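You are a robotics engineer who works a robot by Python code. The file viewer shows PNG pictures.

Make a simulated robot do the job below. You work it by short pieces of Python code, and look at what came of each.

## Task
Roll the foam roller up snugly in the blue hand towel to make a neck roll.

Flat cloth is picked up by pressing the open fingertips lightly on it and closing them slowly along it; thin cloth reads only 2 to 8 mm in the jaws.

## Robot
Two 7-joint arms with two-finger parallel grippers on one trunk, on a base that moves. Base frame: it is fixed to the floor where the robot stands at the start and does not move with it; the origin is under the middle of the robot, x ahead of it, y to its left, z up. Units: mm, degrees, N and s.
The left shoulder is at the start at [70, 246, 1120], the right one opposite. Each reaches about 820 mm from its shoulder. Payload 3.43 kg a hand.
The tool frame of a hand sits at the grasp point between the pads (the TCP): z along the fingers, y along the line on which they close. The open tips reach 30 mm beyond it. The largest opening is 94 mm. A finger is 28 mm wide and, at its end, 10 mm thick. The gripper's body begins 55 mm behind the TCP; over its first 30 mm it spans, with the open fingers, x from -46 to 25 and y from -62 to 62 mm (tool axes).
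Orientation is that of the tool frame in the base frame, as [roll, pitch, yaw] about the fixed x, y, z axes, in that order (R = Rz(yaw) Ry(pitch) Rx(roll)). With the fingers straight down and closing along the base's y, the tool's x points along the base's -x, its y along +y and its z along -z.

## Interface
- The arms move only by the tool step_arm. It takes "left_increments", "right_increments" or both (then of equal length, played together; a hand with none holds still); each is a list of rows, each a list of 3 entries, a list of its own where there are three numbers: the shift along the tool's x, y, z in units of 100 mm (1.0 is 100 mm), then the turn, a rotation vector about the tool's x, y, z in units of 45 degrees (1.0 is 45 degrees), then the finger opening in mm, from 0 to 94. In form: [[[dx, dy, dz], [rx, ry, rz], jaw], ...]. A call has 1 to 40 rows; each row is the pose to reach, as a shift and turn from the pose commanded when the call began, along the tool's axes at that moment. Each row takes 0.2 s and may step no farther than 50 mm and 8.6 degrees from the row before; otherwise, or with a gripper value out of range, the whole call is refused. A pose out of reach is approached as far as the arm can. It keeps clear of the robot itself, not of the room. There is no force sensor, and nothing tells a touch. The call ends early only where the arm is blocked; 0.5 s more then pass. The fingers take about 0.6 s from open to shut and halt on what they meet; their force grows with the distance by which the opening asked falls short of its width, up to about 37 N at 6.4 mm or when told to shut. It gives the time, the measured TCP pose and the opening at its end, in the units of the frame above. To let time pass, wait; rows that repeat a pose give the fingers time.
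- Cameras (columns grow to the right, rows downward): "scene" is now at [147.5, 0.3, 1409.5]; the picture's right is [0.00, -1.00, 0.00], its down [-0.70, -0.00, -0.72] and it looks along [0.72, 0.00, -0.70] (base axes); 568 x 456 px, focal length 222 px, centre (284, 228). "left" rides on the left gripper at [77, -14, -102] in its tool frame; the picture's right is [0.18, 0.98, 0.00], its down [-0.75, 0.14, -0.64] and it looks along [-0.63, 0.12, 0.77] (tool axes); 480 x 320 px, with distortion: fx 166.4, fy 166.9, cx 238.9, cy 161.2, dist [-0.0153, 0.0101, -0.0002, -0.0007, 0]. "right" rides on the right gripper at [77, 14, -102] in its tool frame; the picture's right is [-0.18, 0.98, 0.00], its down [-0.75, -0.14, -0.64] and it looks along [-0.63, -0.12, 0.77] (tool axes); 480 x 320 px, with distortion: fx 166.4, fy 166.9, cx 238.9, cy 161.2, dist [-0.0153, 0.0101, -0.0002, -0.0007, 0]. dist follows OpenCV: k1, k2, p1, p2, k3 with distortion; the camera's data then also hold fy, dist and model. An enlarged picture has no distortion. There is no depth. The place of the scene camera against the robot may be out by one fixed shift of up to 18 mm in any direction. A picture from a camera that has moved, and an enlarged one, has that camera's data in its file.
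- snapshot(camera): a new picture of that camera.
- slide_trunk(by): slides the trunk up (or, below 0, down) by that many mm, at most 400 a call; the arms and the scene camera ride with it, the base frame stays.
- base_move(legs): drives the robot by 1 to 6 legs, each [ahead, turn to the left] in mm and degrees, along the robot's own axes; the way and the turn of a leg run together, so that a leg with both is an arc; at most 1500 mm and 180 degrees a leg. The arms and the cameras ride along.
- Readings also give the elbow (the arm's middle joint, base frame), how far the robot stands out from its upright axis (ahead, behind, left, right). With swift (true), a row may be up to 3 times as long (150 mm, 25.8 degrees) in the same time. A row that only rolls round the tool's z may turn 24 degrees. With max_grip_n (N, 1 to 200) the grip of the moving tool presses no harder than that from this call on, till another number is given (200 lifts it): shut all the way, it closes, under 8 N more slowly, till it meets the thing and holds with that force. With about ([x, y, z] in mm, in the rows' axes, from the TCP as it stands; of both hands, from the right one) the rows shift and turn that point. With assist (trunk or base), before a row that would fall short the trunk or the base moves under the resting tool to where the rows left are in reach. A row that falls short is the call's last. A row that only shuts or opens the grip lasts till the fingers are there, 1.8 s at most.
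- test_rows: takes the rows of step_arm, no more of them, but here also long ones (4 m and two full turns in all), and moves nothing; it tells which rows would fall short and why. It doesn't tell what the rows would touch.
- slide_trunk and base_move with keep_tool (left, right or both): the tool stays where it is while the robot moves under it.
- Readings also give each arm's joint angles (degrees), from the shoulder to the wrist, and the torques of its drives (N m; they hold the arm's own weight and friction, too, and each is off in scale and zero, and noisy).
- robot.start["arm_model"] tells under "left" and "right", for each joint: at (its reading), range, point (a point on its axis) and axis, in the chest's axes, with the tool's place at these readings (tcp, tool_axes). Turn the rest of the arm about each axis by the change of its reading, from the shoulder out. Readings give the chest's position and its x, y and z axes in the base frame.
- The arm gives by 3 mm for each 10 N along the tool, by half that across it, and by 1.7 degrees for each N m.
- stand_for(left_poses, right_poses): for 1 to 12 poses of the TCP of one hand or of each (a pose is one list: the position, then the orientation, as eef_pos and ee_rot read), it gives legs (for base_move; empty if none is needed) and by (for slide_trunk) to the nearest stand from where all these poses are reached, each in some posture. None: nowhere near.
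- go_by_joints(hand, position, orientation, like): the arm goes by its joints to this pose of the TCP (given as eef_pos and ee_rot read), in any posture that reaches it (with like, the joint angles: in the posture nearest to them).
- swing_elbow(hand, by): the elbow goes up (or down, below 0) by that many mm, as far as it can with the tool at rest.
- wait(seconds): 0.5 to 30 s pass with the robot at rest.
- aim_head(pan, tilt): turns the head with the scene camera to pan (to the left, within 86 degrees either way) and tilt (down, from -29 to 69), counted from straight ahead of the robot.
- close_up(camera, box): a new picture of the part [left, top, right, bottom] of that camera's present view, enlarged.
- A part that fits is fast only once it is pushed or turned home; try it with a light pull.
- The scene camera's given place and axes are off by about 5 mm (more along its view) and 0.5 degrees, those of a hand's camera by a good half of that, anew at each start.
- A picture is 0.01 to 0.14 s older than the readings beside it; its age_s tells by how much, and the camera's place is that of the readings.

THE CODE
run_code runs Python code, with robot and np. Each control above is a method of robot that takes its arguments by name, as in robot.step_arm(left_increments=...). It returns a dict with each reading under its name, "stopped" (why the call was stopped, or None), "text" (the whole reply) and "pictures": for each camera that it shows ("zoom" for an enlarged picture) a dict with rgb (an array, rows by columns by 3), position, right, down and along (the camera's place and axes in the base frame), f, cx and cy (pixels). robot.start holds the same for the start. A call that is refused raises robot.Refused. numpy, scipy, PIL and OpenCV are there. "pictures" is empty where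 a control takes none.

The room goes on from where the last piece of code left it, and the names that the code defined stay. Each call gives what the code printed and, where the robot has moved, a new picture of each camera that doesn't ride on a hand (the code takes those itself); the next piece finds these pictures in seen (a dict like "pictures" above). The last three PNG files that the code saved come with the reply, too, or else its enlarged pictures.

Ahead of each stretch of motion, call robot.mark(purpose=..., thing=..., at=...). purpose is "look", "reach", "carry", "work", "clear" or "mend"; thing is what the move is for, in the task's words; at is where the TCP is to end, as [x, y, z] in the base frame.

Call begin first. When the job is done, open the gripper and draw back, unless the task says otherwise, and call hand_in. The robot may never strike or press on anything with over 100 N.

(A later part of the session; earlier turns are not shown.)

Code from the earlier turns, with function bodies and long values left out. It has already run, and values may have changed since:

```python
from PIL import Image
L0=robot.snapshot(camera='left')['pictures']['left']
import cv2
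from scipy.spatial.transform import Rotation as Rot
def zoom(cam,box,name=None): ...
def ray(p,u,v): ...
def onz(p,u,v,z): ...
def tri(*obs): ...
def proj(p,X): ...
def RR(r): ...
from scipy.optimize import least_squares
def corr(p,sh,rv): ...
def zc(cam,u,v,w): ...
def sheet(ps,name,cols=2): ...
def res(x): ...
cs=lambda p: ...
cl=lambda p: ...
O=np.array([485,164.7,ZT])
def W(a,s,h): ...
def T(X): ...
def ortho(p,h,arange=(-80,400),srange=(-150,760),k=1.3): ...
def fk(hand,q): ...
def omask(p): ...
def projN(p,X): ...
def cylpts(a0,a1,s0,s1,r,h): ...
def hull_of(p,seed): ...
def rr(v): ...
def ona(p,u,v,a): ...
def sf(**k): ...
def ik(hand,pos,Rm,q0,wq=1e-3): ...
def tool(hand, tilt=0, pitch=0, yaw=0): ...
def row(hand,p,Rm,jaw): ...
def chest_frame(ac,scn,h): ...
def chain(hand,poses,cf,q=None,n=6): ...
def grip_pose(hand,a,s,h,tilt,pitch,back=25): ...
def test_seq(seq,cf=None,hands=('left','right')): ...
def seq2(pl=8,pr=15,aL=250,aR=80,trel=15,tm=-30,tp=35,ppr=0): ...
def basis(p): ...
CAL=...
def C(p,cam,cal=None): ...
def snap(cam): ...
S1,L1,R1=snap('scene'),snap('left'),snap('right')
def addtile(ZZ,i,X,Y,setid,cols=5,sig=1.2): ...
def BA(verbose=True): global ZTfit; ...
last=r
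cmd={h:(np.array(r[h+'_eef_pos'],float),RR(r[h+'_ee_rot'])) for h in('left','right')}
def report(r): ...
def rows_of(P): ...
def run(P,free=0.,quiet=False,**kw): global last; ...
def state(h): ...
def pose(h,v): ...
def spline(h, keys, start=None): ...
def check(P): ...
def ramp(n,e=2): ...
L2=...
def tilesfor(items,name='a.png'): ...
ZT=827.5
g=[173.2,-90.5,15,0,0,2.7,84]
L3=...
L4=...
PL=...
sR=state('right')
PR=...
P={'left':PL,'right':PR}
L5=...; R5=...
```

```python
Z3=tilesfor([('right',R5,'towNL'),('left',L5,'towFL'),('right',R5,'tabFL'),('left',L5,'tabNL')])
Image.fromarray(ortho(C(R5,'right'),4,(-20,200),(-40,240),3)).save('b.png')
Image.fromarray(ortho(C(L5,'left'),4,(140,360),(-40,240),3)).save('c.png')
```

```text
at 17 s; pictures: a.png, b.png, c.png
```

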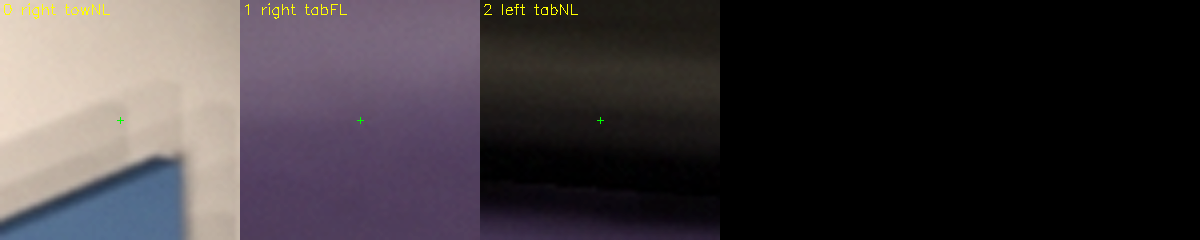

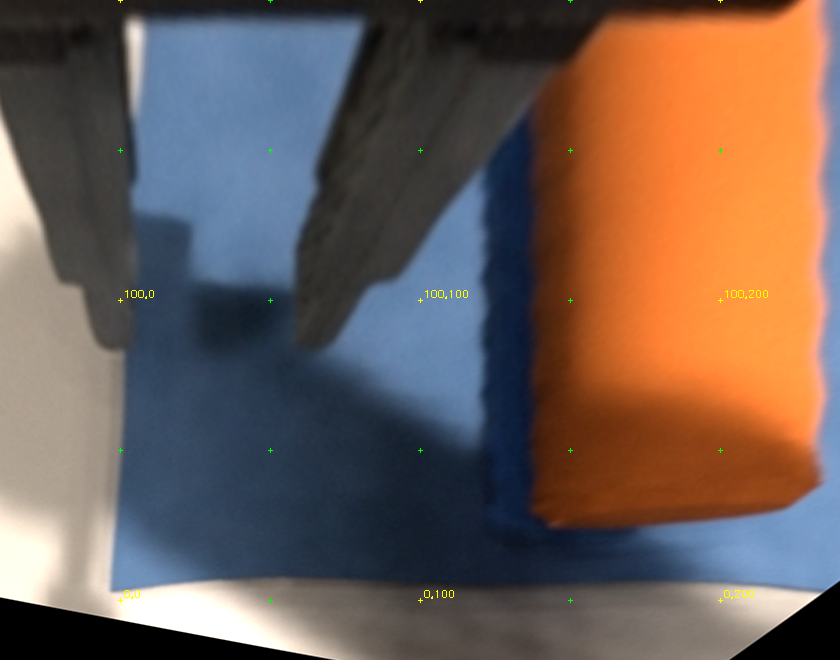

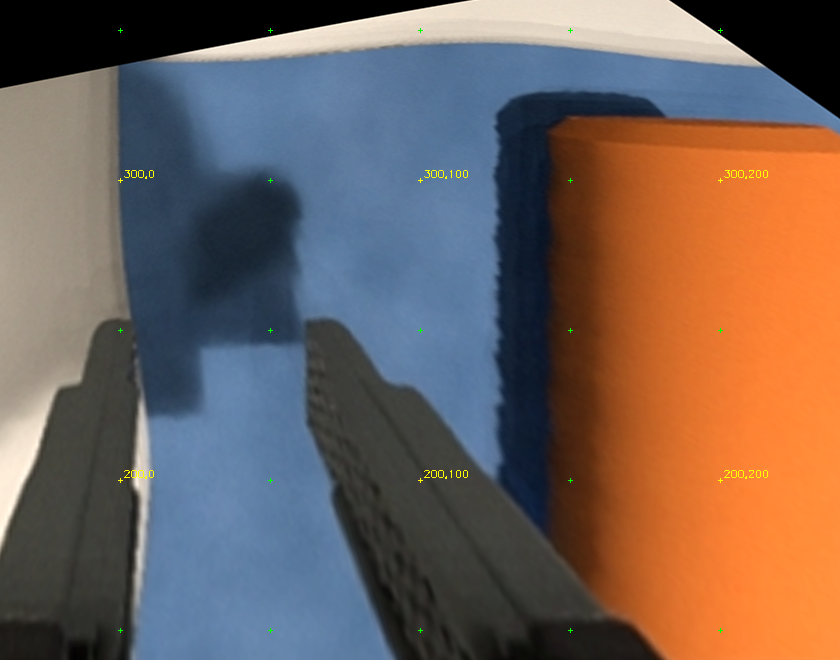

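```python
addtile(Z3,0,183,160,3);sn=BA()
P={'left':spline('left',[(2,[255,31,10,0,0,0,44.6]),(4,[255,31,1.5,0,0,0,44.6])]),'right':spline('right',[(2,[80,29.5,10,0,0,0,42]),(4,[80,29.5,1.5,0,0,0,42])])}
for h in P: P[h]=[(p,Rm,42.) for p,Rm,j in P[h]]
if check(P):
    robot.mark(purpose='reach',thing='blue hand towel',at=W(255,31,31.5).round().tolist())
    r=run(P,max_grip_n=20)
    zl6=zoom('left',[160,70,310,170]);zr6=zoom('right',[165,70,315,170])
    sheet([zl6,zr6],'a.png')
```

```text
cost 10.9 n 47 ZT 826.5 2.2
{'scene': [11.6, -10.3, 2.7, -0.2, 0.0, 0.1], 'left': [0.1, 0.9, 2.3, -0.1, 0.2, -0.2], 'right': [-1.6, 0.9, -2.5, -0.2, -0.2, 0.1]}
rollN [499.5 252.3 855.3] [ 27.  -84.5  27.8]
shelf [481.4 412.9 902.4] [  32.2 -246.1   74.9]
tabFL [847.5 367.6 825.4] [ 388.  -148.4   -2.1]
tabNL [409.9 298.  825.1] [ -55.1 -142.8   -2.4]
tabNR [ 546.3 -577.5  825.5] [-46.5 743.3  -2. ]
towFL [820.1 215.3 830.7] [338.9  -1.7   3.2]
towNL [486.4 167.1 830.7] [ 1.7 -2.2  3.2]
towNR [ 571.4 -419.5  830.4] [  1.1 590.6   2.9]
left 4 rows, max step [12.8  0.1]
right 4 rows, max step [13.4  0.1]
every row is in reach
left tcp [255.6  32.1  30.6] tip [255.7  32.2   0.6] err [ 0.6  1.1 -0.9] rot err [-0.2  0.2 -0.1] w 41.9 q [108.0, 32.0, 49.0, 76.0, -44.0, -76.0, -112.0] tau [18.14, -2.39, 6.18, -5.1, 0.0, 0.27, 0.39]
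right tcp [80.4 28.8 32.6] tip [80.3 28.9  2.6] err [ 0.4 -0.7  1.1] rot err [-0.1 -0.2  0.1] w 42.0 q [99.0, -23.0, 66.0, 60.0, 88.0, 84.0, -142.0] tau [12.51, 2.31, 6.37, -1.87, 0.0, -0.04, 0.17]
t 18.6 stopped None chest z 1121.8
["left joints allow a turn about the tool's z of: [70.0, -340.0]", "right joints allow a turn about the tool's z of: [310.0, -30.0]"]
at 19 s; pictures: scene, a.png
```

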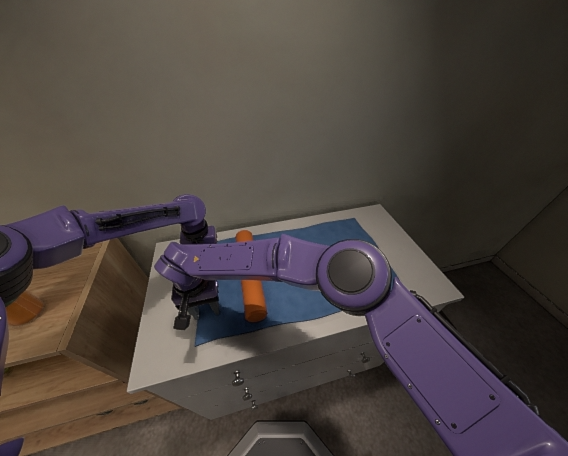

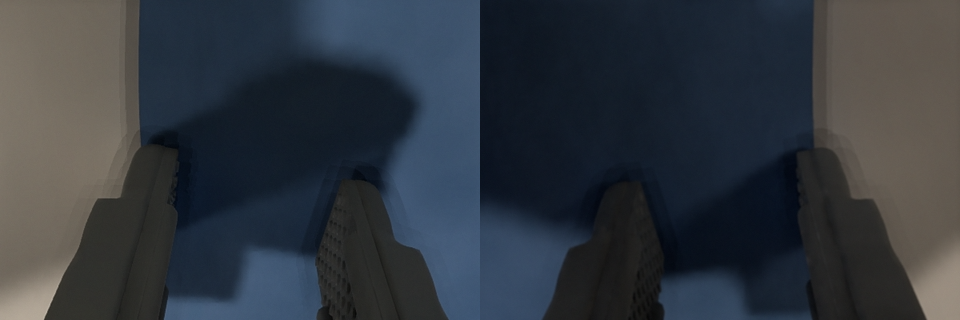

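```python
L6=snap('left');R6=snap('right')
def edge_prof(p,h,aa,srange=(-25,35)):
    out=[]
    ss=np.arange(srange[0],srange[1],.1)
    for a in aa:
        uv=np.array([proj(p,W(a,s,h)) for s in ss[::20]]);u=np.interp(ss,ss[::20],uv[:,0]);v=np.interp(ss,ss[::20],uv[:,1])
        col=cv2.remap(p['rgb'].astype('f4'),(u-.5)[None].astype('f4'),(v-.5)[None].astype('f4'),cv2.INTER_LINEAR)[0]
        d=col[:,2]-col[:,0];d=d/(np.median(col[:,1][:100])+1e-6);lo=np.median(d[:100]);hi=np.median(d[-150:-30])
        out.append(ss[np.argmax(d>(lo+hi)/2)])
    return np.array(out)
aa=np.array([275,285,295,305,315])
for n,p in (('L1',L1),('L4',L4),('L5',L5),('L6',L6)):
    q=C(p,'left');print(n,T(q['position']).round(1),edge_prof(q,3,aa).round(1))
# fingertip corner from two openings
def crop(p,box,k=8):
    return cv2.resize(np.clip(p['rgb'][box[1]:box[3],box[0]:box[2]]*1.6,0,255).astype('u1'),None,fx=k,fy=k,interpolation=cv2.INTER_CUBIC)
sheet([crop(L1,(160,100,220,140)),crop(L1,(275,115,335,155)),crop(L5,(180,100,240,140)),crop(L5,(245,115,305,155))],'a.png')
sheet([crop(zl6,(110,100,230,180),4),crop(zl6,(300,130,420,210),4),crop(zr6,(90,130,210,210),4),crop(zr6,(280,100,400,180),4)],'b.png')
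```

```text
L1 [ 56.3  74.1 374.8] [ 0.7  0.1  0.1 -0.4 -0.5]
L4 [242.3 144.4 148.8] [-25. -25. -25. -25. -25.]
L5 [330.7  14.9 160.3] [ 0.5 -0.2 -0.5 -0.4 -0.3]
L6 [329.9  18.5 130.7] [1.  0.4 0.1 0.  0. ]
at 19 s; pictures: a.png, b.png
```

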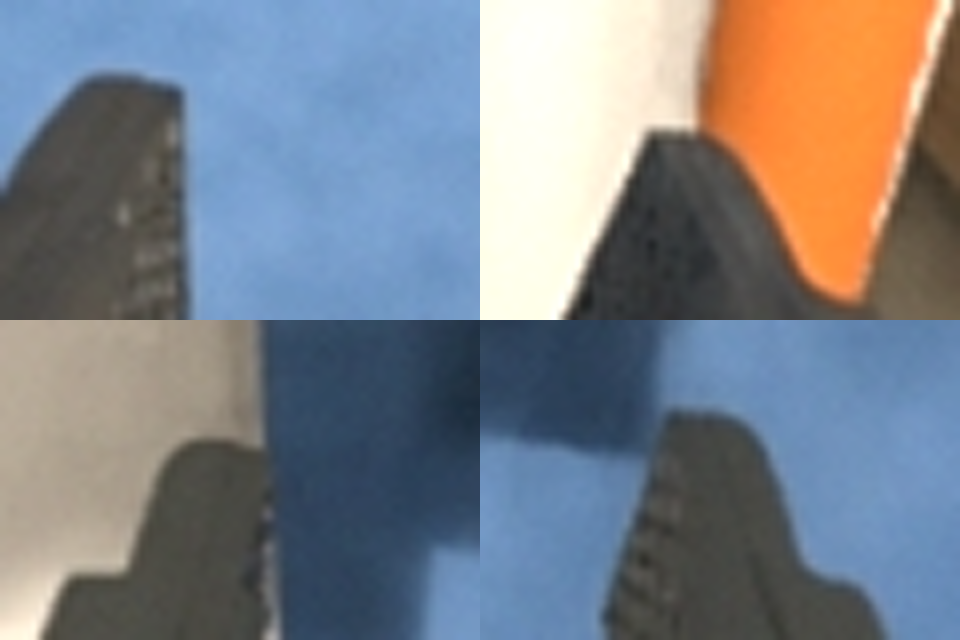

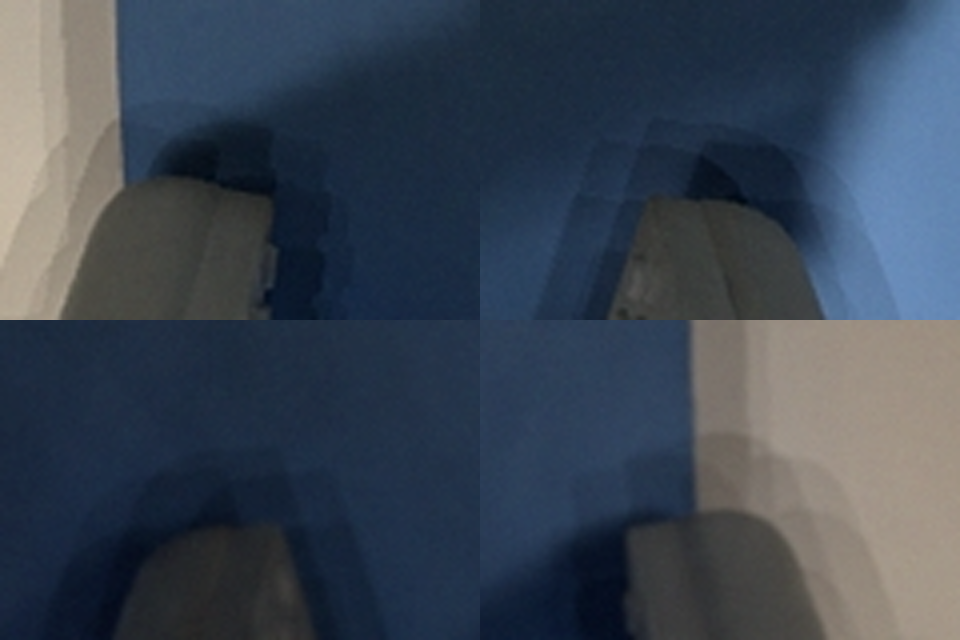

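```python
aa=np.array([130,150,170,190,210,230])
for hh in (3,0,-3):
  for n,p in (('L0',L0),('L1',L1),('L2',L2),('L3',L3),('L4',L4)):
    q=C(p,'left');print(hh,n,T(q['position']).round(1),edge_prof(q,hh,aa,(-15,30)).round(1))
# finger corners in the tool frame, using the fitted camera
q=C(L6,'left');p=np.array(last['left_eef_pos']);Rm=RR(last['left_ee_rot'])
print('cam in tool',Rm.T@(q['position']-p),Rm.T@(L6['position']-p))
for (u,v,y) in [(160+183/8,100+91/8,-47),(275+(646-480)/8,115+132/8,47),(180+268/8,100+(452-320)/8,-22.3),(245+(668-480)/8,115+(413-320)/8,22.3)]:
    o,d=ray(q,u,v);o=Rm.T@(o-p);d=Rm.T@d;print(y,(o+d*(30-o[2])/d[2]).round(1))
```

```text
3 L0 [-76.2   7.2 373.9] [3.3 5.  7.6 9.2 8.3 6.2]
3 L1 [ 56.3  74.1 374.8] [3.2 5.1 7.  9.1 9.  7.2]
3 L2 [ 247.5 -105.9  226. ] [-0.3  3.8  6.1  7.8  7.5  5.5]
3 L3 [ 247.2 -109.7  143.9] [12.7  0.3  2.1  3.7  3.5  1.5]
3 L4 [242.3 144.4 148.8] [  5.5   7.5   9.7  11.1  11.1 -15. ]
0 L0 [-76.2   7.2 373.9] [3.1 4.7 7.3 9.  8.6 6.6]
0 L1 [ 56.3  74.1 374.8] [2.5 4.4 6.4 8.4 8.5 6.9]
0 L2 [ 247.5 -105.9  226. ] [1.3 5.5 7.7 9.2 9.  6.9]
0 L3 [ 247.2 -109.7  143.9] [12.5  3.1  4.6  6.2  5.9  3.8]
0 L4 [242.3 144.4 148.8] [ 2.8  4.9  7.1  8.4  8.3 28. ]
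-3 L0 [-76.2   7.2 373.9] [2.9 4.4 7.1 9.  8.7 7. ]
-3 L1 [ 56.3  74.1 374.8] [1.9 3.7 5.8 7.9 8.  6.5]
-3 L2 [ 247.5 -105.9  226. ] [ 3.1  7.1  9.3 10.7 10.4  8.4]
-3 L3 [ 247.2 -109.7  143.9] [12.3  5.6  7.2  8.6  8.2  6.1]
-3 L4 [242.3 144.4 148.8] [ 0.2  2.4  4.4  5.7  5.5 26.8]
cam in tool [ 74.57712586 -13.43668781 -99.8585331 ] [  76.66741437  -13.90842129 -101.08216159]
-47 [ 10.7 -47.7  30. ]
47 [10.7 50.4 30. ]
-22.3 [ 10.9 -22.7  30. ]
22.3 [10.6 25.1 30. ]
at 19 s; pictures: none, as the robot has not moved
```

```python
P={'left':[pose('left',[255,30.5,h,0,0,0,42]) for h in(-1.5,-3.3)],'right':[pose('right',[80,30,h,0,0,0,42]) for h in(-2,-4.6)]}
if check(P):
    r=run(P)
    zl7=zoom('left',[160,70,310,170]);zr7=zoom('right',[165,70,315,170])
    sheet([crop(zl7,(110,100,230,180),4),crop(zl7,(300,130,420,210),4),crop(zr7,(90,130,210,210),4),crop(zr7,(280,100,400,180),4)],'b.png')
```

```text
left 2 rows, max step [3. 0.]
right 2 rows, max step [3.5 0. ]
every row is in reach
left tcp [257.   31.4  25.7] tip [257.1  31.6  -4.3] err [ 2.   0.9 -1. ] rot err [-0.3  0.2  0.1] w 41.9 q [107.0, 32.0, 48.0, 76.0, -45.0, -75.0, -112.0] tau [16.6, -2.3, 5.41, -4.49, 0.06, 0.05, 0.31]
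right tcp [79.4 29.6 27.3] tip [79.3 29.6 -2.7] err [-0.6 -0.4  1.9] rot err [-0.1 -0.1  0.1] w 42.0 q [98.0, -23.0, 65.0, 59.0, 88.0, 84.0, -142.0] tau [11.6, 2.28, 5.91, -1.99, 0.05, -0.05, 0.19]
t 19.6 stopped None chest z 1121.9
["left joints allow a turn about the tool's z of: [70.0, -340.0]", "right joints allow a turn about the tool's z of: [310.0, -30.0]"]
at 20 s; pictures: scene, b.png
```

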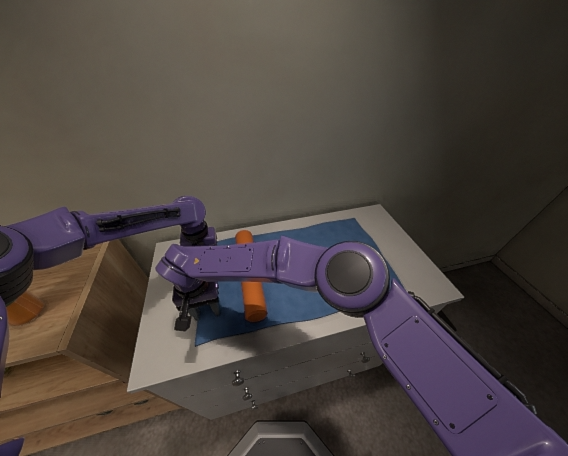

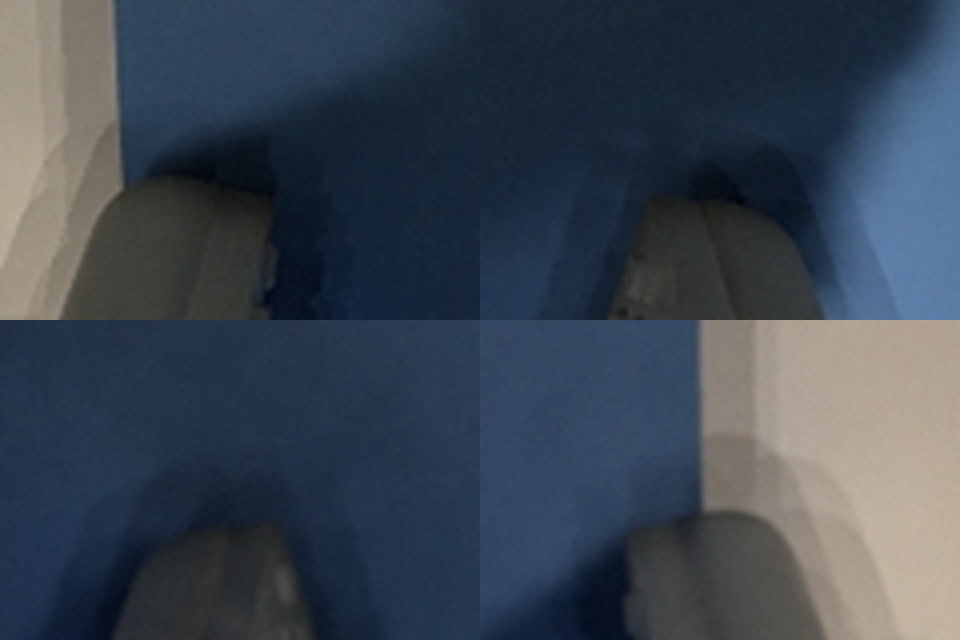

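```python
ws=[38,34,30,26,22,18,14,10,6,0,0]
P={'left':[pose('left',[255,30.5+(42-max(w,8))/2,-4.0,0,0,0,w]) for w in ws],'right':[pose('right',[80,30+(42-max(w,8))/2,-5.4,0,0,0,w]) for w in ws]}
def look(name='a.png'):
    global LL,RRp
    LL=snap('left');RRp=snap('right')
    f=lambda p:cv2.resize(np.clip(p['rgb'][:260]*1.3,0,255).astype('u1'),None,fx=2,fy=2,interpolation=cv2.INTER_CUBIC)
    sheet([f(LL),f(RRp)],name,1)
if check(P):
    robot.mark(purpose='reach',thing='blue hand towel',at=W(255,47.5,26).round().tolist())
    r=run(P,max_grip_n=20)
    look()
    zoom('scene',[160,250,280,346],'b.png')
```

```text
left 11 rows, max step [2.1 0. ]
right 11 rows, max step [2.2 0. ]
every row is in reach
left tcp [253.6  49.6  27.4] tip [253.7  49.6  -2.6] err [-1.4  2.1  1.4] rot err [0.  0.3 0.1] w 5.0 q [107.0, 29.0, 49.0, 75.0, -44.0, -75.0, -111.0] tau [17.43, -1.49, 5.37, -4.33, 0.09, 0.24, 0.35]
right tcp [80.3 47.1 27. ] tip [80.4 47.1 -3. ] err [0.3 0.1 2.4] rot err [-0.   0.2  0. ] w 4.6 q [99.0, -20.0, 65.0, 64.0, 87.0, 82.0, -140.0] tau [12.06, 2.7, 6.08, -1.54, 0.12, 0.02, 0.13]
t 22.9 stopped None chest z 1121.2
["left joints allow a turn about the tool's z of: [70.0, -330.0]", "right joints allow a turn about the tool's z of: [310.0, -30.0]"]
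at 23 s; pictures: scene, a.png, b.png
```

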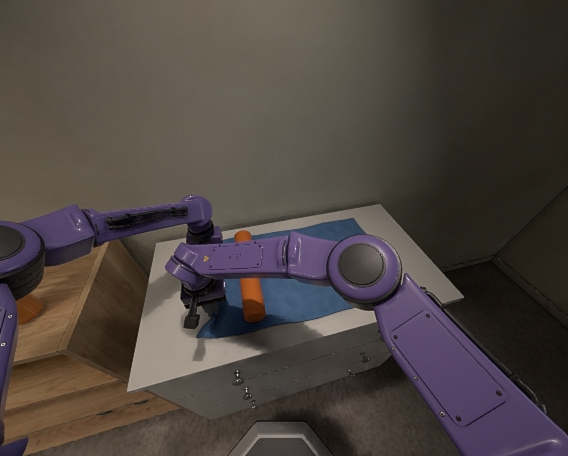

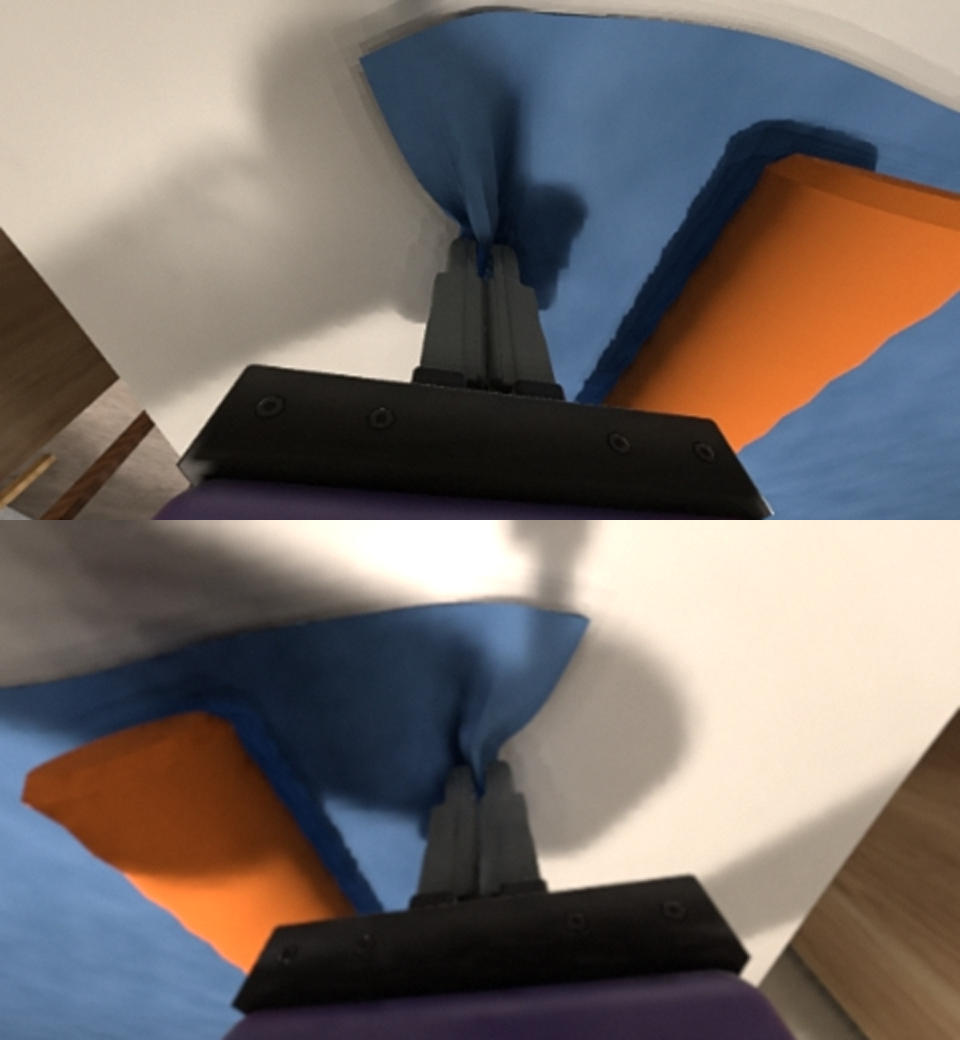

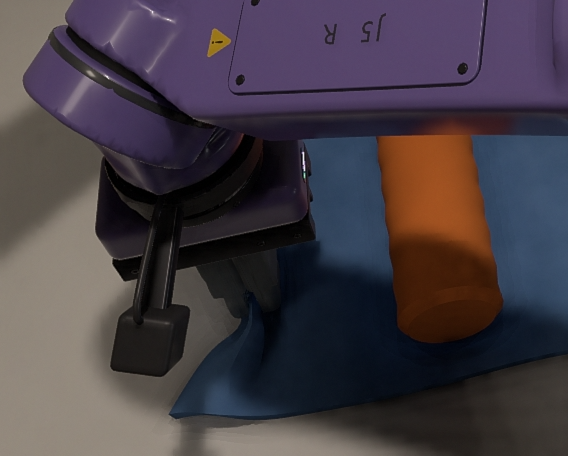

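```python
ZT=822.5;O[2]=ZT
CAL['left'][:3]+=0
def bmask(p):
    c=p['rgb'].astype('f4');return (c[...,2]>1.25*c[...,0])&(c[...,2]>12)
def orange_edges(p):
    c=p['rgb'].astype('f4');m=((c[...,0]>1.6*c[...,1])&(c[...,0]>2.6*c[...,2])&(c[...,0]>25)).astype('u1')
    m=cv2.morphologyEx(m,cv2.MORPH_OPEN,np.ones((3,3)))
    b=cv2.dilate(bmask(p).astype('u1'),np.ones((5,5)))
    e=(m>0)&(cv2.erode(m,np.ones((3,3)))==0)&(b>0)
    ys,xs=np.nonzero(e);return np.c_[xs,ys][::3]+.5
def fit_roller(pics,v0,h=32.5,r=28.6):
    E=[(p,orange_edges(p)) for p in pics]
    def f(v):
        o=[]
        for p,e in E:
            pts=cylpts(v[0]-147.5,v[0]+147.5,v[1],v[2],r,v[3])
            pts=pts[(pts-p['position'])@p['along']>15]
            hl=cv2.convexHull(projN(p,pts).astype('f4'),returnPoints=False)[:,0];H=projN(p,pts)[hl]
            d=np.roll(H,-1,0)-H;n=np.c_[d[:,1],-d[:,0]];n/=np.linalg.norm(n,axis=1)[:,None]+1e-9
            if ((H.mean(0)-H)*n).sum(1).mean()>0:n=-n
            o.append(((e[:,None]-H[None])*n[None]).sum(2).max(1)+.7)
        return np.r_[np.concatenate(o)/4,(v[3]-h)/.3]
    s=least_squares(f,list(v0)+[h],loss='cauchy',diff_step=1e-3);return s.x.round(1),np.median(abs(s.fun)).round(2)
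zl8=C(zoom('left',[240,30,480,230]),'left');zr8=C(zoom('right',[0,60,240,240]),'right');zs8=C(zoom('scene',[200,240,310,330]),'scene')
for pics in ([zl8],[zr8],[zs8],[zl8,zr8]): print(fit_roller(pics,[168,155,155]))
Image.fromarray(ortho(C(RRp,'right'),4,(-20,200),(-40,240),2)).save('b.png')
Image.fromarray(ortho(C(LL,'left'),4,(140,360),(-40,240),2)).save('c.png')
print(state('left'),state('right'))
```

```text
(array([174.2, 161.3, 158.1,  32.4]), np.float64(0.13))
(array([171.1, 156.4, 158.8,  28.7]), np.float64(0.13))
(array([172.3, 154. , 154.9,  32.5]), np.float64(0.17))
(array([173.8, 153.1, 159.6,  32.1]), np.float64(0.33))
[255.   47.5   1.    0.    0.    0.    0. ] [80.  47.  -0.4  0.   0.   0.   0. ]
at 23 s; pictures: b.png, c.png
```

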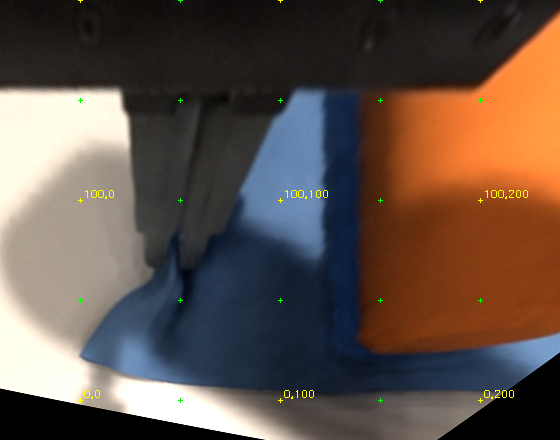

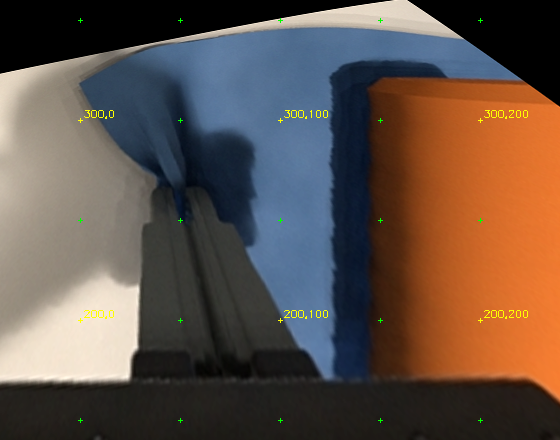

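```python
def inv(phi,sc0,L,R=30.5,hc=32.5):
    f=np.radians(phi);l=L-R*f
    return np.array([sc0-R*np.sin(f)-l*np.cos(f),hc-R*np.cos(f)+l*np.sin(f)])
for tl,pl,pr,send in [(40,0,0,170),(40,5,5,170),(45,8,8,175),(50,10,10,175),(55,12,12,175),(60,15,15,175),(45,12,12,200),(50,15,15,200),(60,20,20,200),(35,15,15,230)]:
    seq=[dict(left=pose('left',[255,78,68,tl*.15,pl*.15,0,0]),right=pose('right',[80,78,68,tl*.15,pr*.15,0,0])),dict(left=pose('left',[255,126,89,tl*.5,pl*.5,0,0]),right=pose('right',[80,126,89,tl*.5,pr*.5,0,0])),dict(left=pose('left',[255,send,75,tl,pl,0,0]),right=pose('right',[80,send,75,tl,pr,0,0]))]
    print(tl,pl,pr,send,test_seq(seq)[:170])
```

```text
40 0 0 170 left hand would fall short: row 3 (row 3: the arm is stretched; short by 26.0 mm and 10.0 degrees; no clear posture reaches the last pose from here; it does with the base
40 5 5 170 left hand would fall short: row 3 (row 3: the arm is stretched; short by 16.0 mm and 5.0 degrees; no clear posture reaches the last pose from here; it does with the base 
45 8 8 175 left hand would fall short: row 3 (row 3: joint 2 at its end (1 is at the shoulder); short by 20.0 mm and 7.0 degrees; no clear posture reaches the last pose from here; i
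50 10 10 175 left hand would fall short: row 3 (row 3: joint 2 at its end (1 is at the shoulder); short by 22.0 mm and 9.0 degrees; no clear posture reaches the last pose from here; i
55 12 12 175 left hand would fall short: row 3 (row 3: joint 2 at its end (1 is at the shoulder); short by 25.0 mm and 11.0 degrees; no clear posture reaches the last pose from here; 
60 15 15 175 left hand would fall short: row 3 (row 3: joint 2 at its end (1 is at the shoulder); short by 25.0 mm and 12.0 degrees; no clear posture reaches the last pose from here; 
45 12 12 200 left hand would fall short: row 3 (row 3: joint 2 at its end (1 is at the shoulder); short by 29.0 mm and 7.0 degrees; no clear posture reaches the last pose from here; i
50 15 15 200 left hand would fall short: row 3 (row 3: joint 2 at its end (1 is at the shoulder); short by 28.0 mm and 9.0 degrees; no clear posture reaches the last pose from here; i
60 20 20 200 left hand would fall short: row 3 (row 3: joint 2 at its end (1 is at the shoulder); short by 33.0 mm and 12.0 degrees; no clear posture reaches the last pose from here; 
35 15 15 230 left hand would fall short: row 3 (row 3: joint 2 at its end (1 is at the shoulder); short by 22.0 mm and 4.0 degrees; no clear posture reaches the last pose from here; i
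at 23 s; pictures: scene
```

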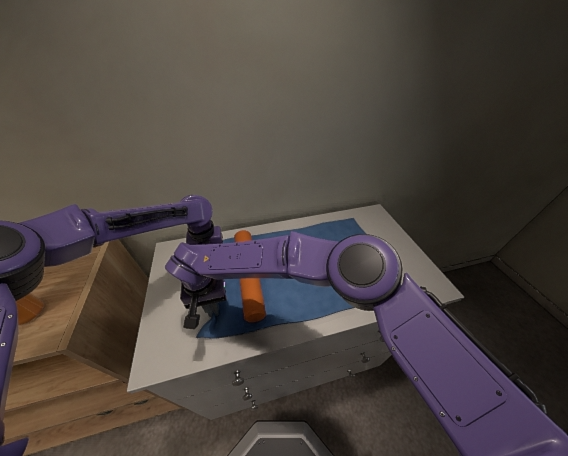

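```python
def test_states(seq,dh=0,dx=0):
    # test (stateL,stateR) pairs as if the base were turned by dh and driven ahead by dx
    cp=np.array(last['chest position']);hd=last['robot x, y, heading'][2]
    Rz=Rot.from_euler('z',-dh,degrees=True).as_matrix();fw=np.array([np.cos(np.radians(hd+dh)),np.sin(np.radians(hd+dh)),0])
    out=[]
    for a,b in seq:
        d={}
        for h,v in(('left',a),('right',b)):
            if v is None: continue
            p,Rm,j=pose(h,v);d[h]=(Rz@(p-dx*fw-cp)+cp,Rz@Rm,j)
        out.append(d)
    return test_seq(out)
for dh in (0,-6,-10):
  for tl,pl,send in [(30,10,175),(35,15,175),(45,20,175),(45,10,175),(55,15,175),(55,25,175),(45,15,200),(45,25,200)]:
    seq=[([255,126,89,tl*.5,pl*.5,0,0],[80,126,89,tl*.5,pl*.5,0,0]),([255,send,75,tl,pl,0,0],[80,send,75,tl,pl,0,0]),([250,160,30,-30,15,0,80],[85,160,30,-30,20,0,80])]
    print(dh,tl,pl,send,test_states(seq,dh)[:120])
```

```text
0 30 10 175 every row is in reach
0 35 15 175 every row is in reach
0 45 20 175 every row is in reach
0 45 10 175 left hand would fall short: row 2 (row 2: joint 2 at its end (1 is at the shoulder); short by 14.0 mm and 5.0 degrees; a
0 55 15 175 left hand would fall short: row 2, 3 (row 2: joint 2 at its end (1 is at the shoulder); short by 19.0 mm and 8.0 degrees
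0 55 25 175 every row is in reach
0 45 15 200 left hand would fall short: row 2 (row 2: joint 2 at its end (1 is at the shoulder); short by 18.0 mm and 5.0 degrees; a
0 45 25 200 every row is in reach
-6 30 10 175 every row is in reach
-6 35 15 175 every row is in reach
-6 45 20 175 every row is in reach
-6 45 10 175 every row is in reach
-6 55 15 175 every row is in reach
-6 55 25 175 every row is in reach
-6 45 15 200 every row is in reach
-6 45 25 200 every row is in reach
-10 30 10 175 every row is in reach
-10 35 15 175 every row is in reach
-10 45 20 175 every row is in reach
-10 45 10 175 every row is in reach
-10 55 15 175 every row is in reach
-10 55 25 175 every row is in reach
-10 45 15 200 every row is in reach
-10 45 25 200 every row is in reach
at 23 s; pictures: scene
```

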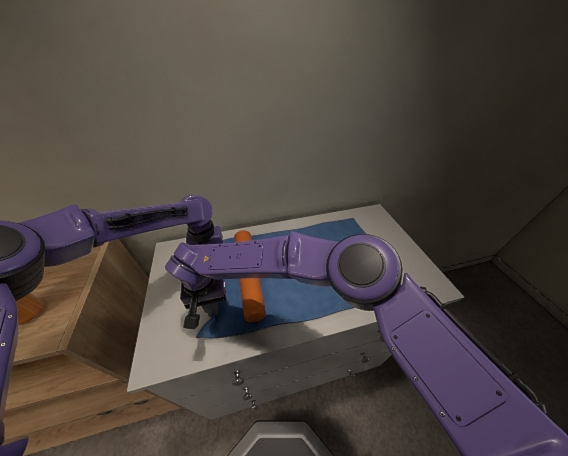

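```python
keys=[(1,[48.5,5],.01),(2,[50,14],.05),(4,inv(28,156.5,103),.2),(7,inv(60,156.5,103),.55),(10,inv(92,156.5,103),.93),(11,inv(97,156.5,103),1)]
P={h:spline(h,[(k,[a,p[0],p[1],24*u,6*u,0,0]) for k,p,u in keys]) for h,a in(('left',255),('right',80))}
if check(P):
    robot.mark(purpose='work',thing='blue hand towel',at=P['left'][-1][0].round().tolist())
    r=run(P)
    look()
    zoom('scene',[180,240,310,344],'b.png')
```

```text
left 11 rows, max step [19.5  3.4]
right 11 rows, max step [19.5  3.4]
every row is in reach
left tcp [249.4 146.6 114.6] tip [252.7 134.6  87.3] err [-2.4  2.   0.1] rot err [-0.1  0.2  0. ] w 4.7 q [110.0, 0.0, 45.0, 55.0, -32.0, -104.0, -93.0] tau [18.93, -0.24, 3.02, -7.05, -0.29, -0.37, 0.39]
right tcp [ 76.9 142.4 117.5] tip [ 80.  130.2  90.3] err [-0.  -2.2  3. ] rot err [ 0.1 -0.1 -0.1] w 4.6 q [101.0, 18.0, 77.0, 98.0, 88.0, 64.0, -135.0] tau [13.18, 1.74, 8.46, -0.73, 0.16, -0.38, 0.21]
t 25.7 stopped None chest z 1121.3
["left joints allow a turn about the tool's z of: [90.0, -200.0]", "right joints allow a turn about the tool's z of: [310.0, -30.0]"]
at 27 s; pictures: scene, a.png, b.png
```

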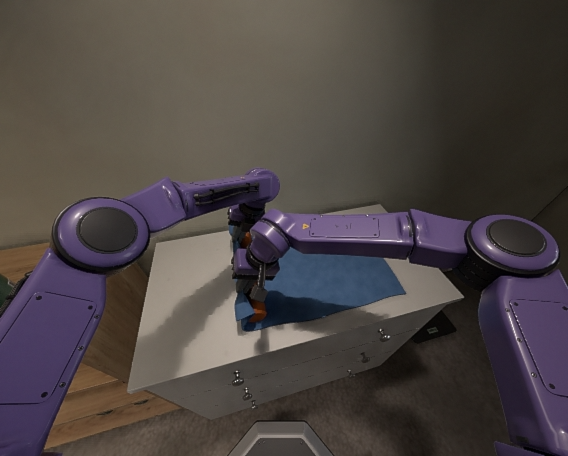

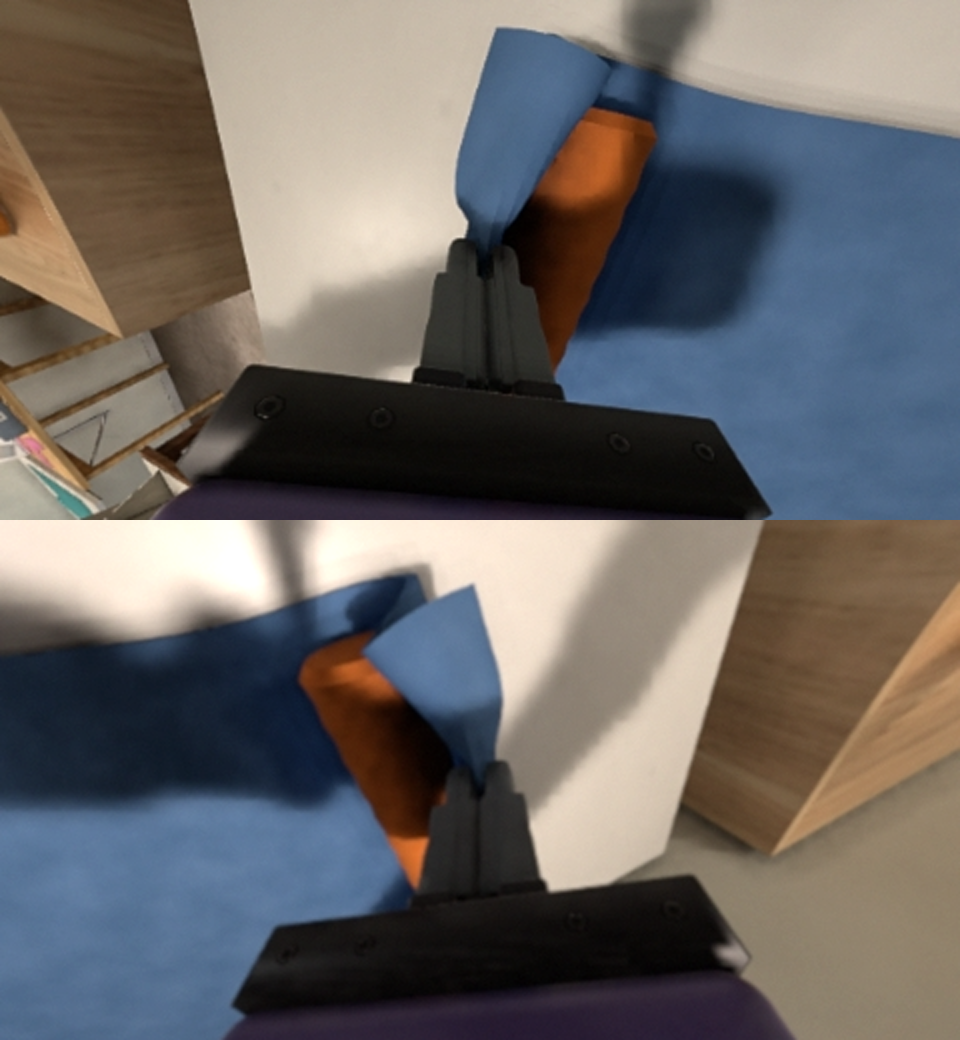

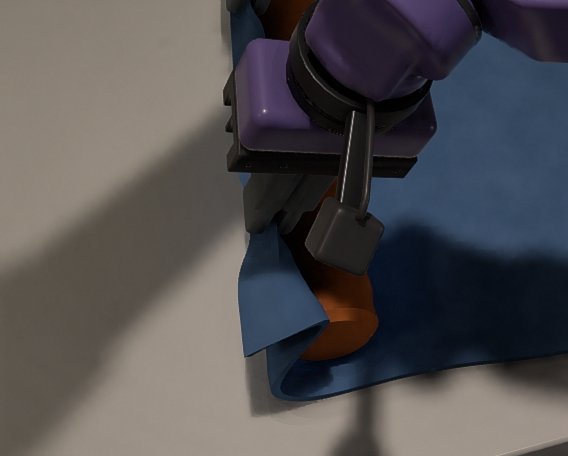

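```python
for dh in (-7,-9,-11):
    seq=[([255,165,80,36,8,0,0],[80,165,80,36,8,0,0]),([255,215,62,48,12,0,0],[80,215,62,48,12,0,0]),([255,240,75,35,14,0,30],[80,240,75,35,14,0,30]),([250,175,30,-35,15,0,80],[85,175,30,-35,18,0,80]),([250,225,30,40,15,0,80],[85,225,30,40,18,0,80])]
    print(dh,test_states(seq,dh)[:200])
```

```text
-7 left hand would fall short: row 2, 3 (row 2: the arm is stretched; short by 15.0 mm and 3.0 degrees; the last pose is in reach with the trunk moved by -100.0 mm; with assist the robot looks for a plac
-9 left hand would fall short: row 2 (row 2: the arm is stretched; short by 6.0 mm and 1.0 degrees; the last pose is in reach with the trunk moved by -50.0 mm; with assist the robot looks for a place fro
-11 every row is in reach
at 27 s; pictures: scene
```

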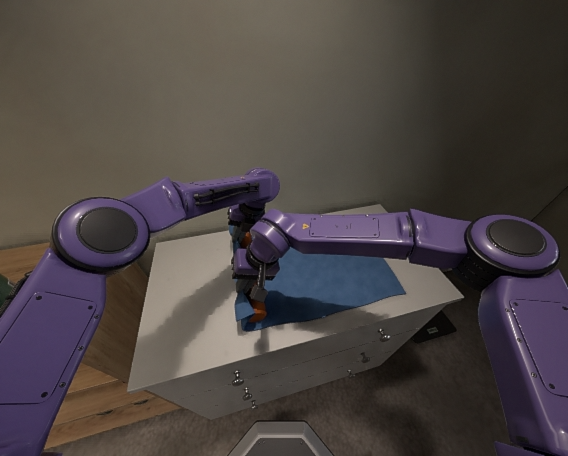

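```python
seq=[([255,165,80,36,8,0,0],[80,165,80,36,8,0,0]),([255,215,62,48,12,0,0],[80,215,62,48,12,0,0]),([255,240,75,35,14,0,30],[80,240,75,35,14,0,30]),([250,160,30,-35,15,0,80],[85,160,30,-35,18,0,80]),([250,230,30,40,15,0,80],[85,230,30,40,18,0,80])]
t=test_states(seq,-12);print(t)
if t.startswith('every'):
    robot.mark(purpose='work',thing='blue hand towel',at=cmd['left'][0].round().tolist())
    r=robot.base_move(legs=[[0,-12]],keep_tool='both');last=r;report(r);print(r['robot x, y, heading'])
    look()
    zoom('scene',[140,240,290,360],'b.png')
```

```text
right hand would fall short: row 4 (row 4: the arm would meet the robot's body; short by 9.0 mm and 5.0 degrees; another posture of the arm reaches the last pose; with assist the robot looks for a place from which the rows are in reach)
at 27 s; pictures: scene
```

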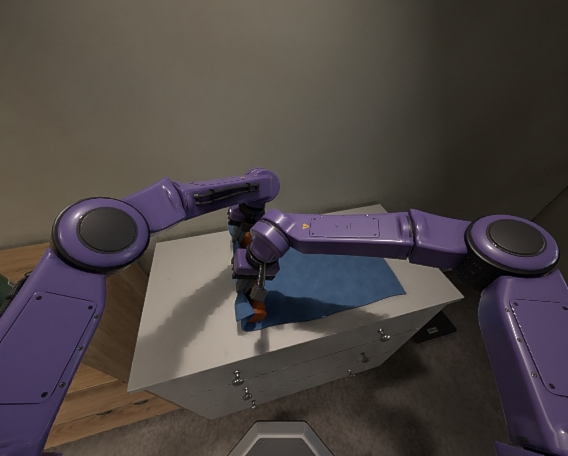

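```python
robot.mark(purpose='work',thing='blue hand towel',at=cmd['left'][0].round().tolist())
r=robot.base_move(legs=[[0,-11]],keep_tool='both');last=r;report(r);print(r['robot x, y, heading'])
look()
zoom('scene',[140,240,290,360],'b.png')
```

```text
left tcp [251. 143. 114.] tip [254.  130.9  86.7] err [-0.9 -1.6 -0.5] rot err [-0.1 -0.3  0.1] w 4.7 q [119.0, 17.0, 39.0, 74.0, -35.0, -99.0, -88.0] tau [18.86, -0.8, 4.27, -6.79, -0.25, -0.34, 0.38]
right tcp [ 77.1 140.3 115.6] tip [ 80.1 128.1  88.4] err [ 0.2 -4.3  1.1] rot err [ 0.2 -0.2  0.1] w 4.6 q [99.0, 3.0, 79.0, 85.0, 91.0, 68.0, -145.0] tau [13.34, 1.76, 8.82, -0.91, 0.27, -0.39, 0.2]
t 29.3 stopped None chest z 1121.5
[124.9, -7.0, -16.4]
at 29 s; pictures: scene, a.png, b.png
```

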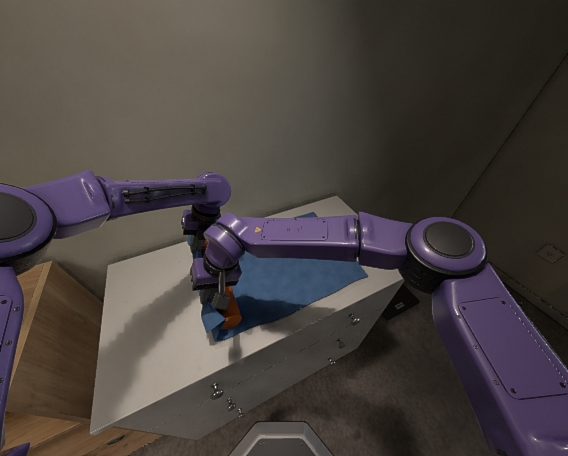

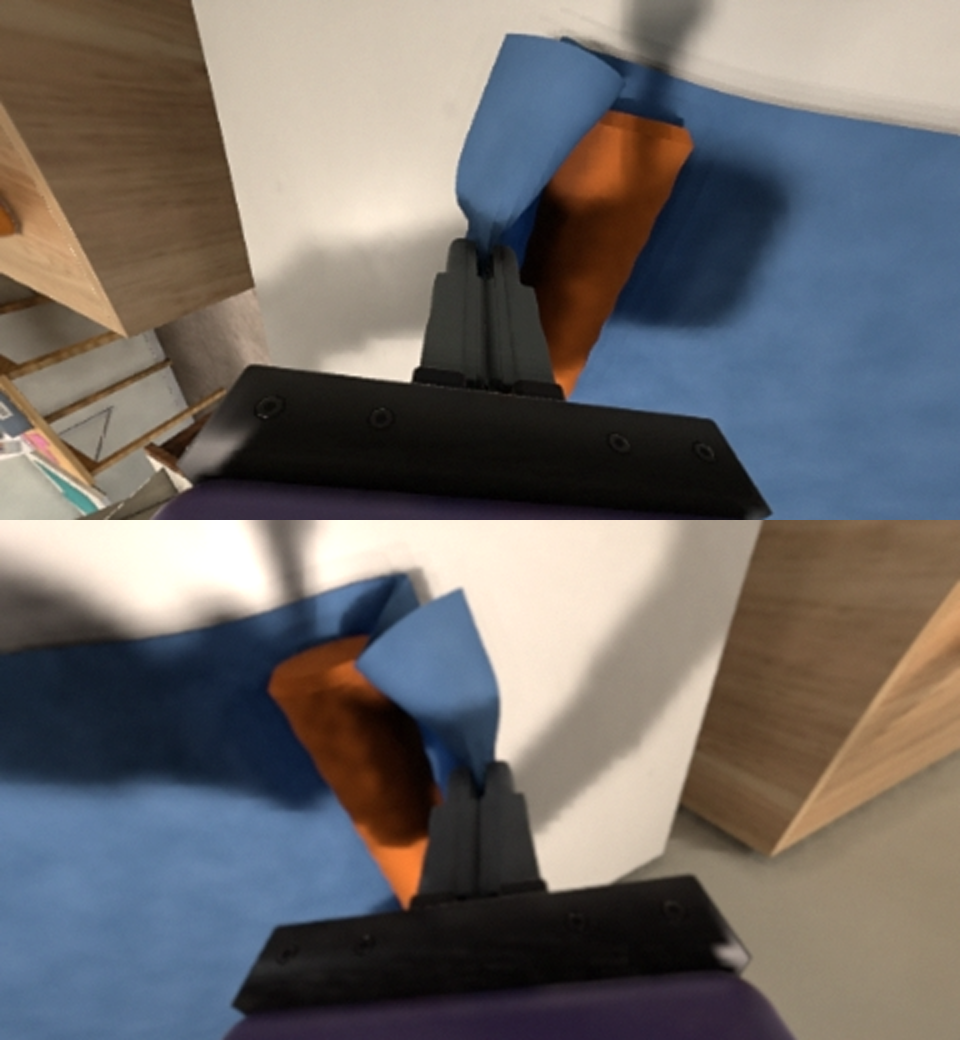

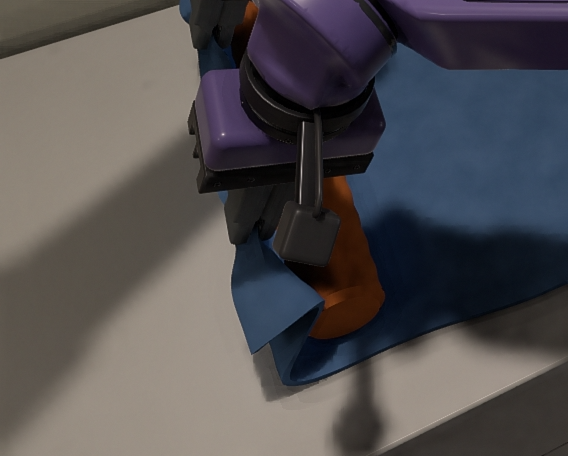

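```python
for h in('left','right'):
    p,Rm=cmd[h];cmd[h]=(p+.7*(np.array(r[h+'_eef_pos'])-p),Rm)
def front_edge(p,aa,srange,h=32.3,r=28.6):
    # front silhouette of the roller -> s of its axis
    out=[];c=p['rgb'].astype('f4');m=((c[...,0]>1.5*c[...,1])&(c[...,0]>2.0*c[...,2])&(c[...,0]>20)).astype('f4')
    cam=T(p['position'])
    for a in aa:
        ss=np.arange(*srange,.5);uv=np.array([proj(p,W(a,s,h)) for s in ss])
        v=cv2.remap(m,(uv[:,0]-.5)[None].astype('f4'),(uv[:,1]-.5)[None].astype('f4'),cv2.INTER_LINEAR)[0]
        k=np.nonzero(v>.5)[0]
        if len(k)==0: out.append(np.nan);continue
        s=ss[k[-1]];ang=np.arctan2(s-cam[1],cam[2]-h);out.append(s-r/np.cos(ang))
    return np.round(out,1)
print(front_edge(C(LL,'left'),[200,230,260,290,305],(140,260)),front_edge(C(RRp,'right'),[40,60,90,120,150],(140,260)))
print(state('left').round(1),state('right').round(1))
```

```text
[167.2 168.2 168.2 168.7 168.7] [164.6 164.1 164.1 164.6 164.6]
[254.4 131.4  86.9  24.    6.   -0.    0. ] [ 80.1 129.5  88.   24.    6.   -0.    0. ]
at 29 s; pictures: none, as the robot has not moved
```

```python
keys=[(1,[134,89],25,6.2),(4,[160,88],33,8),(7,[183,76],42,10.5),(10,[200,67],47.5,12),(11,[202,66],48,12)]
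P={h:spline(h,[(k,[a,p[0]+ds,p[1]+dh,t,pt,0,0]) for k,p,t,pt in keys]) for h,a,ds,dh in(('left',255,1.5,0),('right',80,-.5,0))}
if check(P):
    robot.mark(purpose='work',thing='blue hand towel',at=P['left'][-1][0].round().tolist())
    r=run(P)
    look()
    zoom('scene',[170,250,300,354],'b.png')
    print(front_edge(C(LL,'left'),[230,260,290,305],(140,260)),front_edge(C(RRp,'right'),[40,60,90,120],(140,260)))
```

```text
left 11 rows, max step [10.9  3.3]
right 11 rows, max step [10.9  3.3]
every row is in reach
left tcp [249.2 224.3  86.4] tip [255.4 202.5  66.8] err [ 0.5 -1.   0.8] rot err [ 0.1 -0.2 -0.1] w 4.7 q [97.0, -13.0, 31.0, 33.0, -24.0, -126.0, -83.0] tau [19.47, -0.09, 1.06, -8.4, -0.69, -0.71, 0.32]
right tcp [ 75.1 222.3  85.4] tip [ 81.2 200.3  65.9] err [ 1.3 -1.  -0.2] rot err [ 0.4 -0.   0.2] w 4.7 q [80.0, 27.0, 88.0, 96.0, 100.0, 51.0, -159.0] tau [13.63, 0.96, 9.08, 1.28, 0.76, -0.3, 0.04]
t 32.0 stopped None chest z 1121.5
["left joints allow a turn about the tool's z of: [100.0, -260.0]", "right joints allow a turn about the tool's z of: [100.0, -10.0]"]
[  nan 184.3 183.8 183.8] [182.  182.6 181.4   nan]
at 33 s; pictures: scene, a.png, b.png
```

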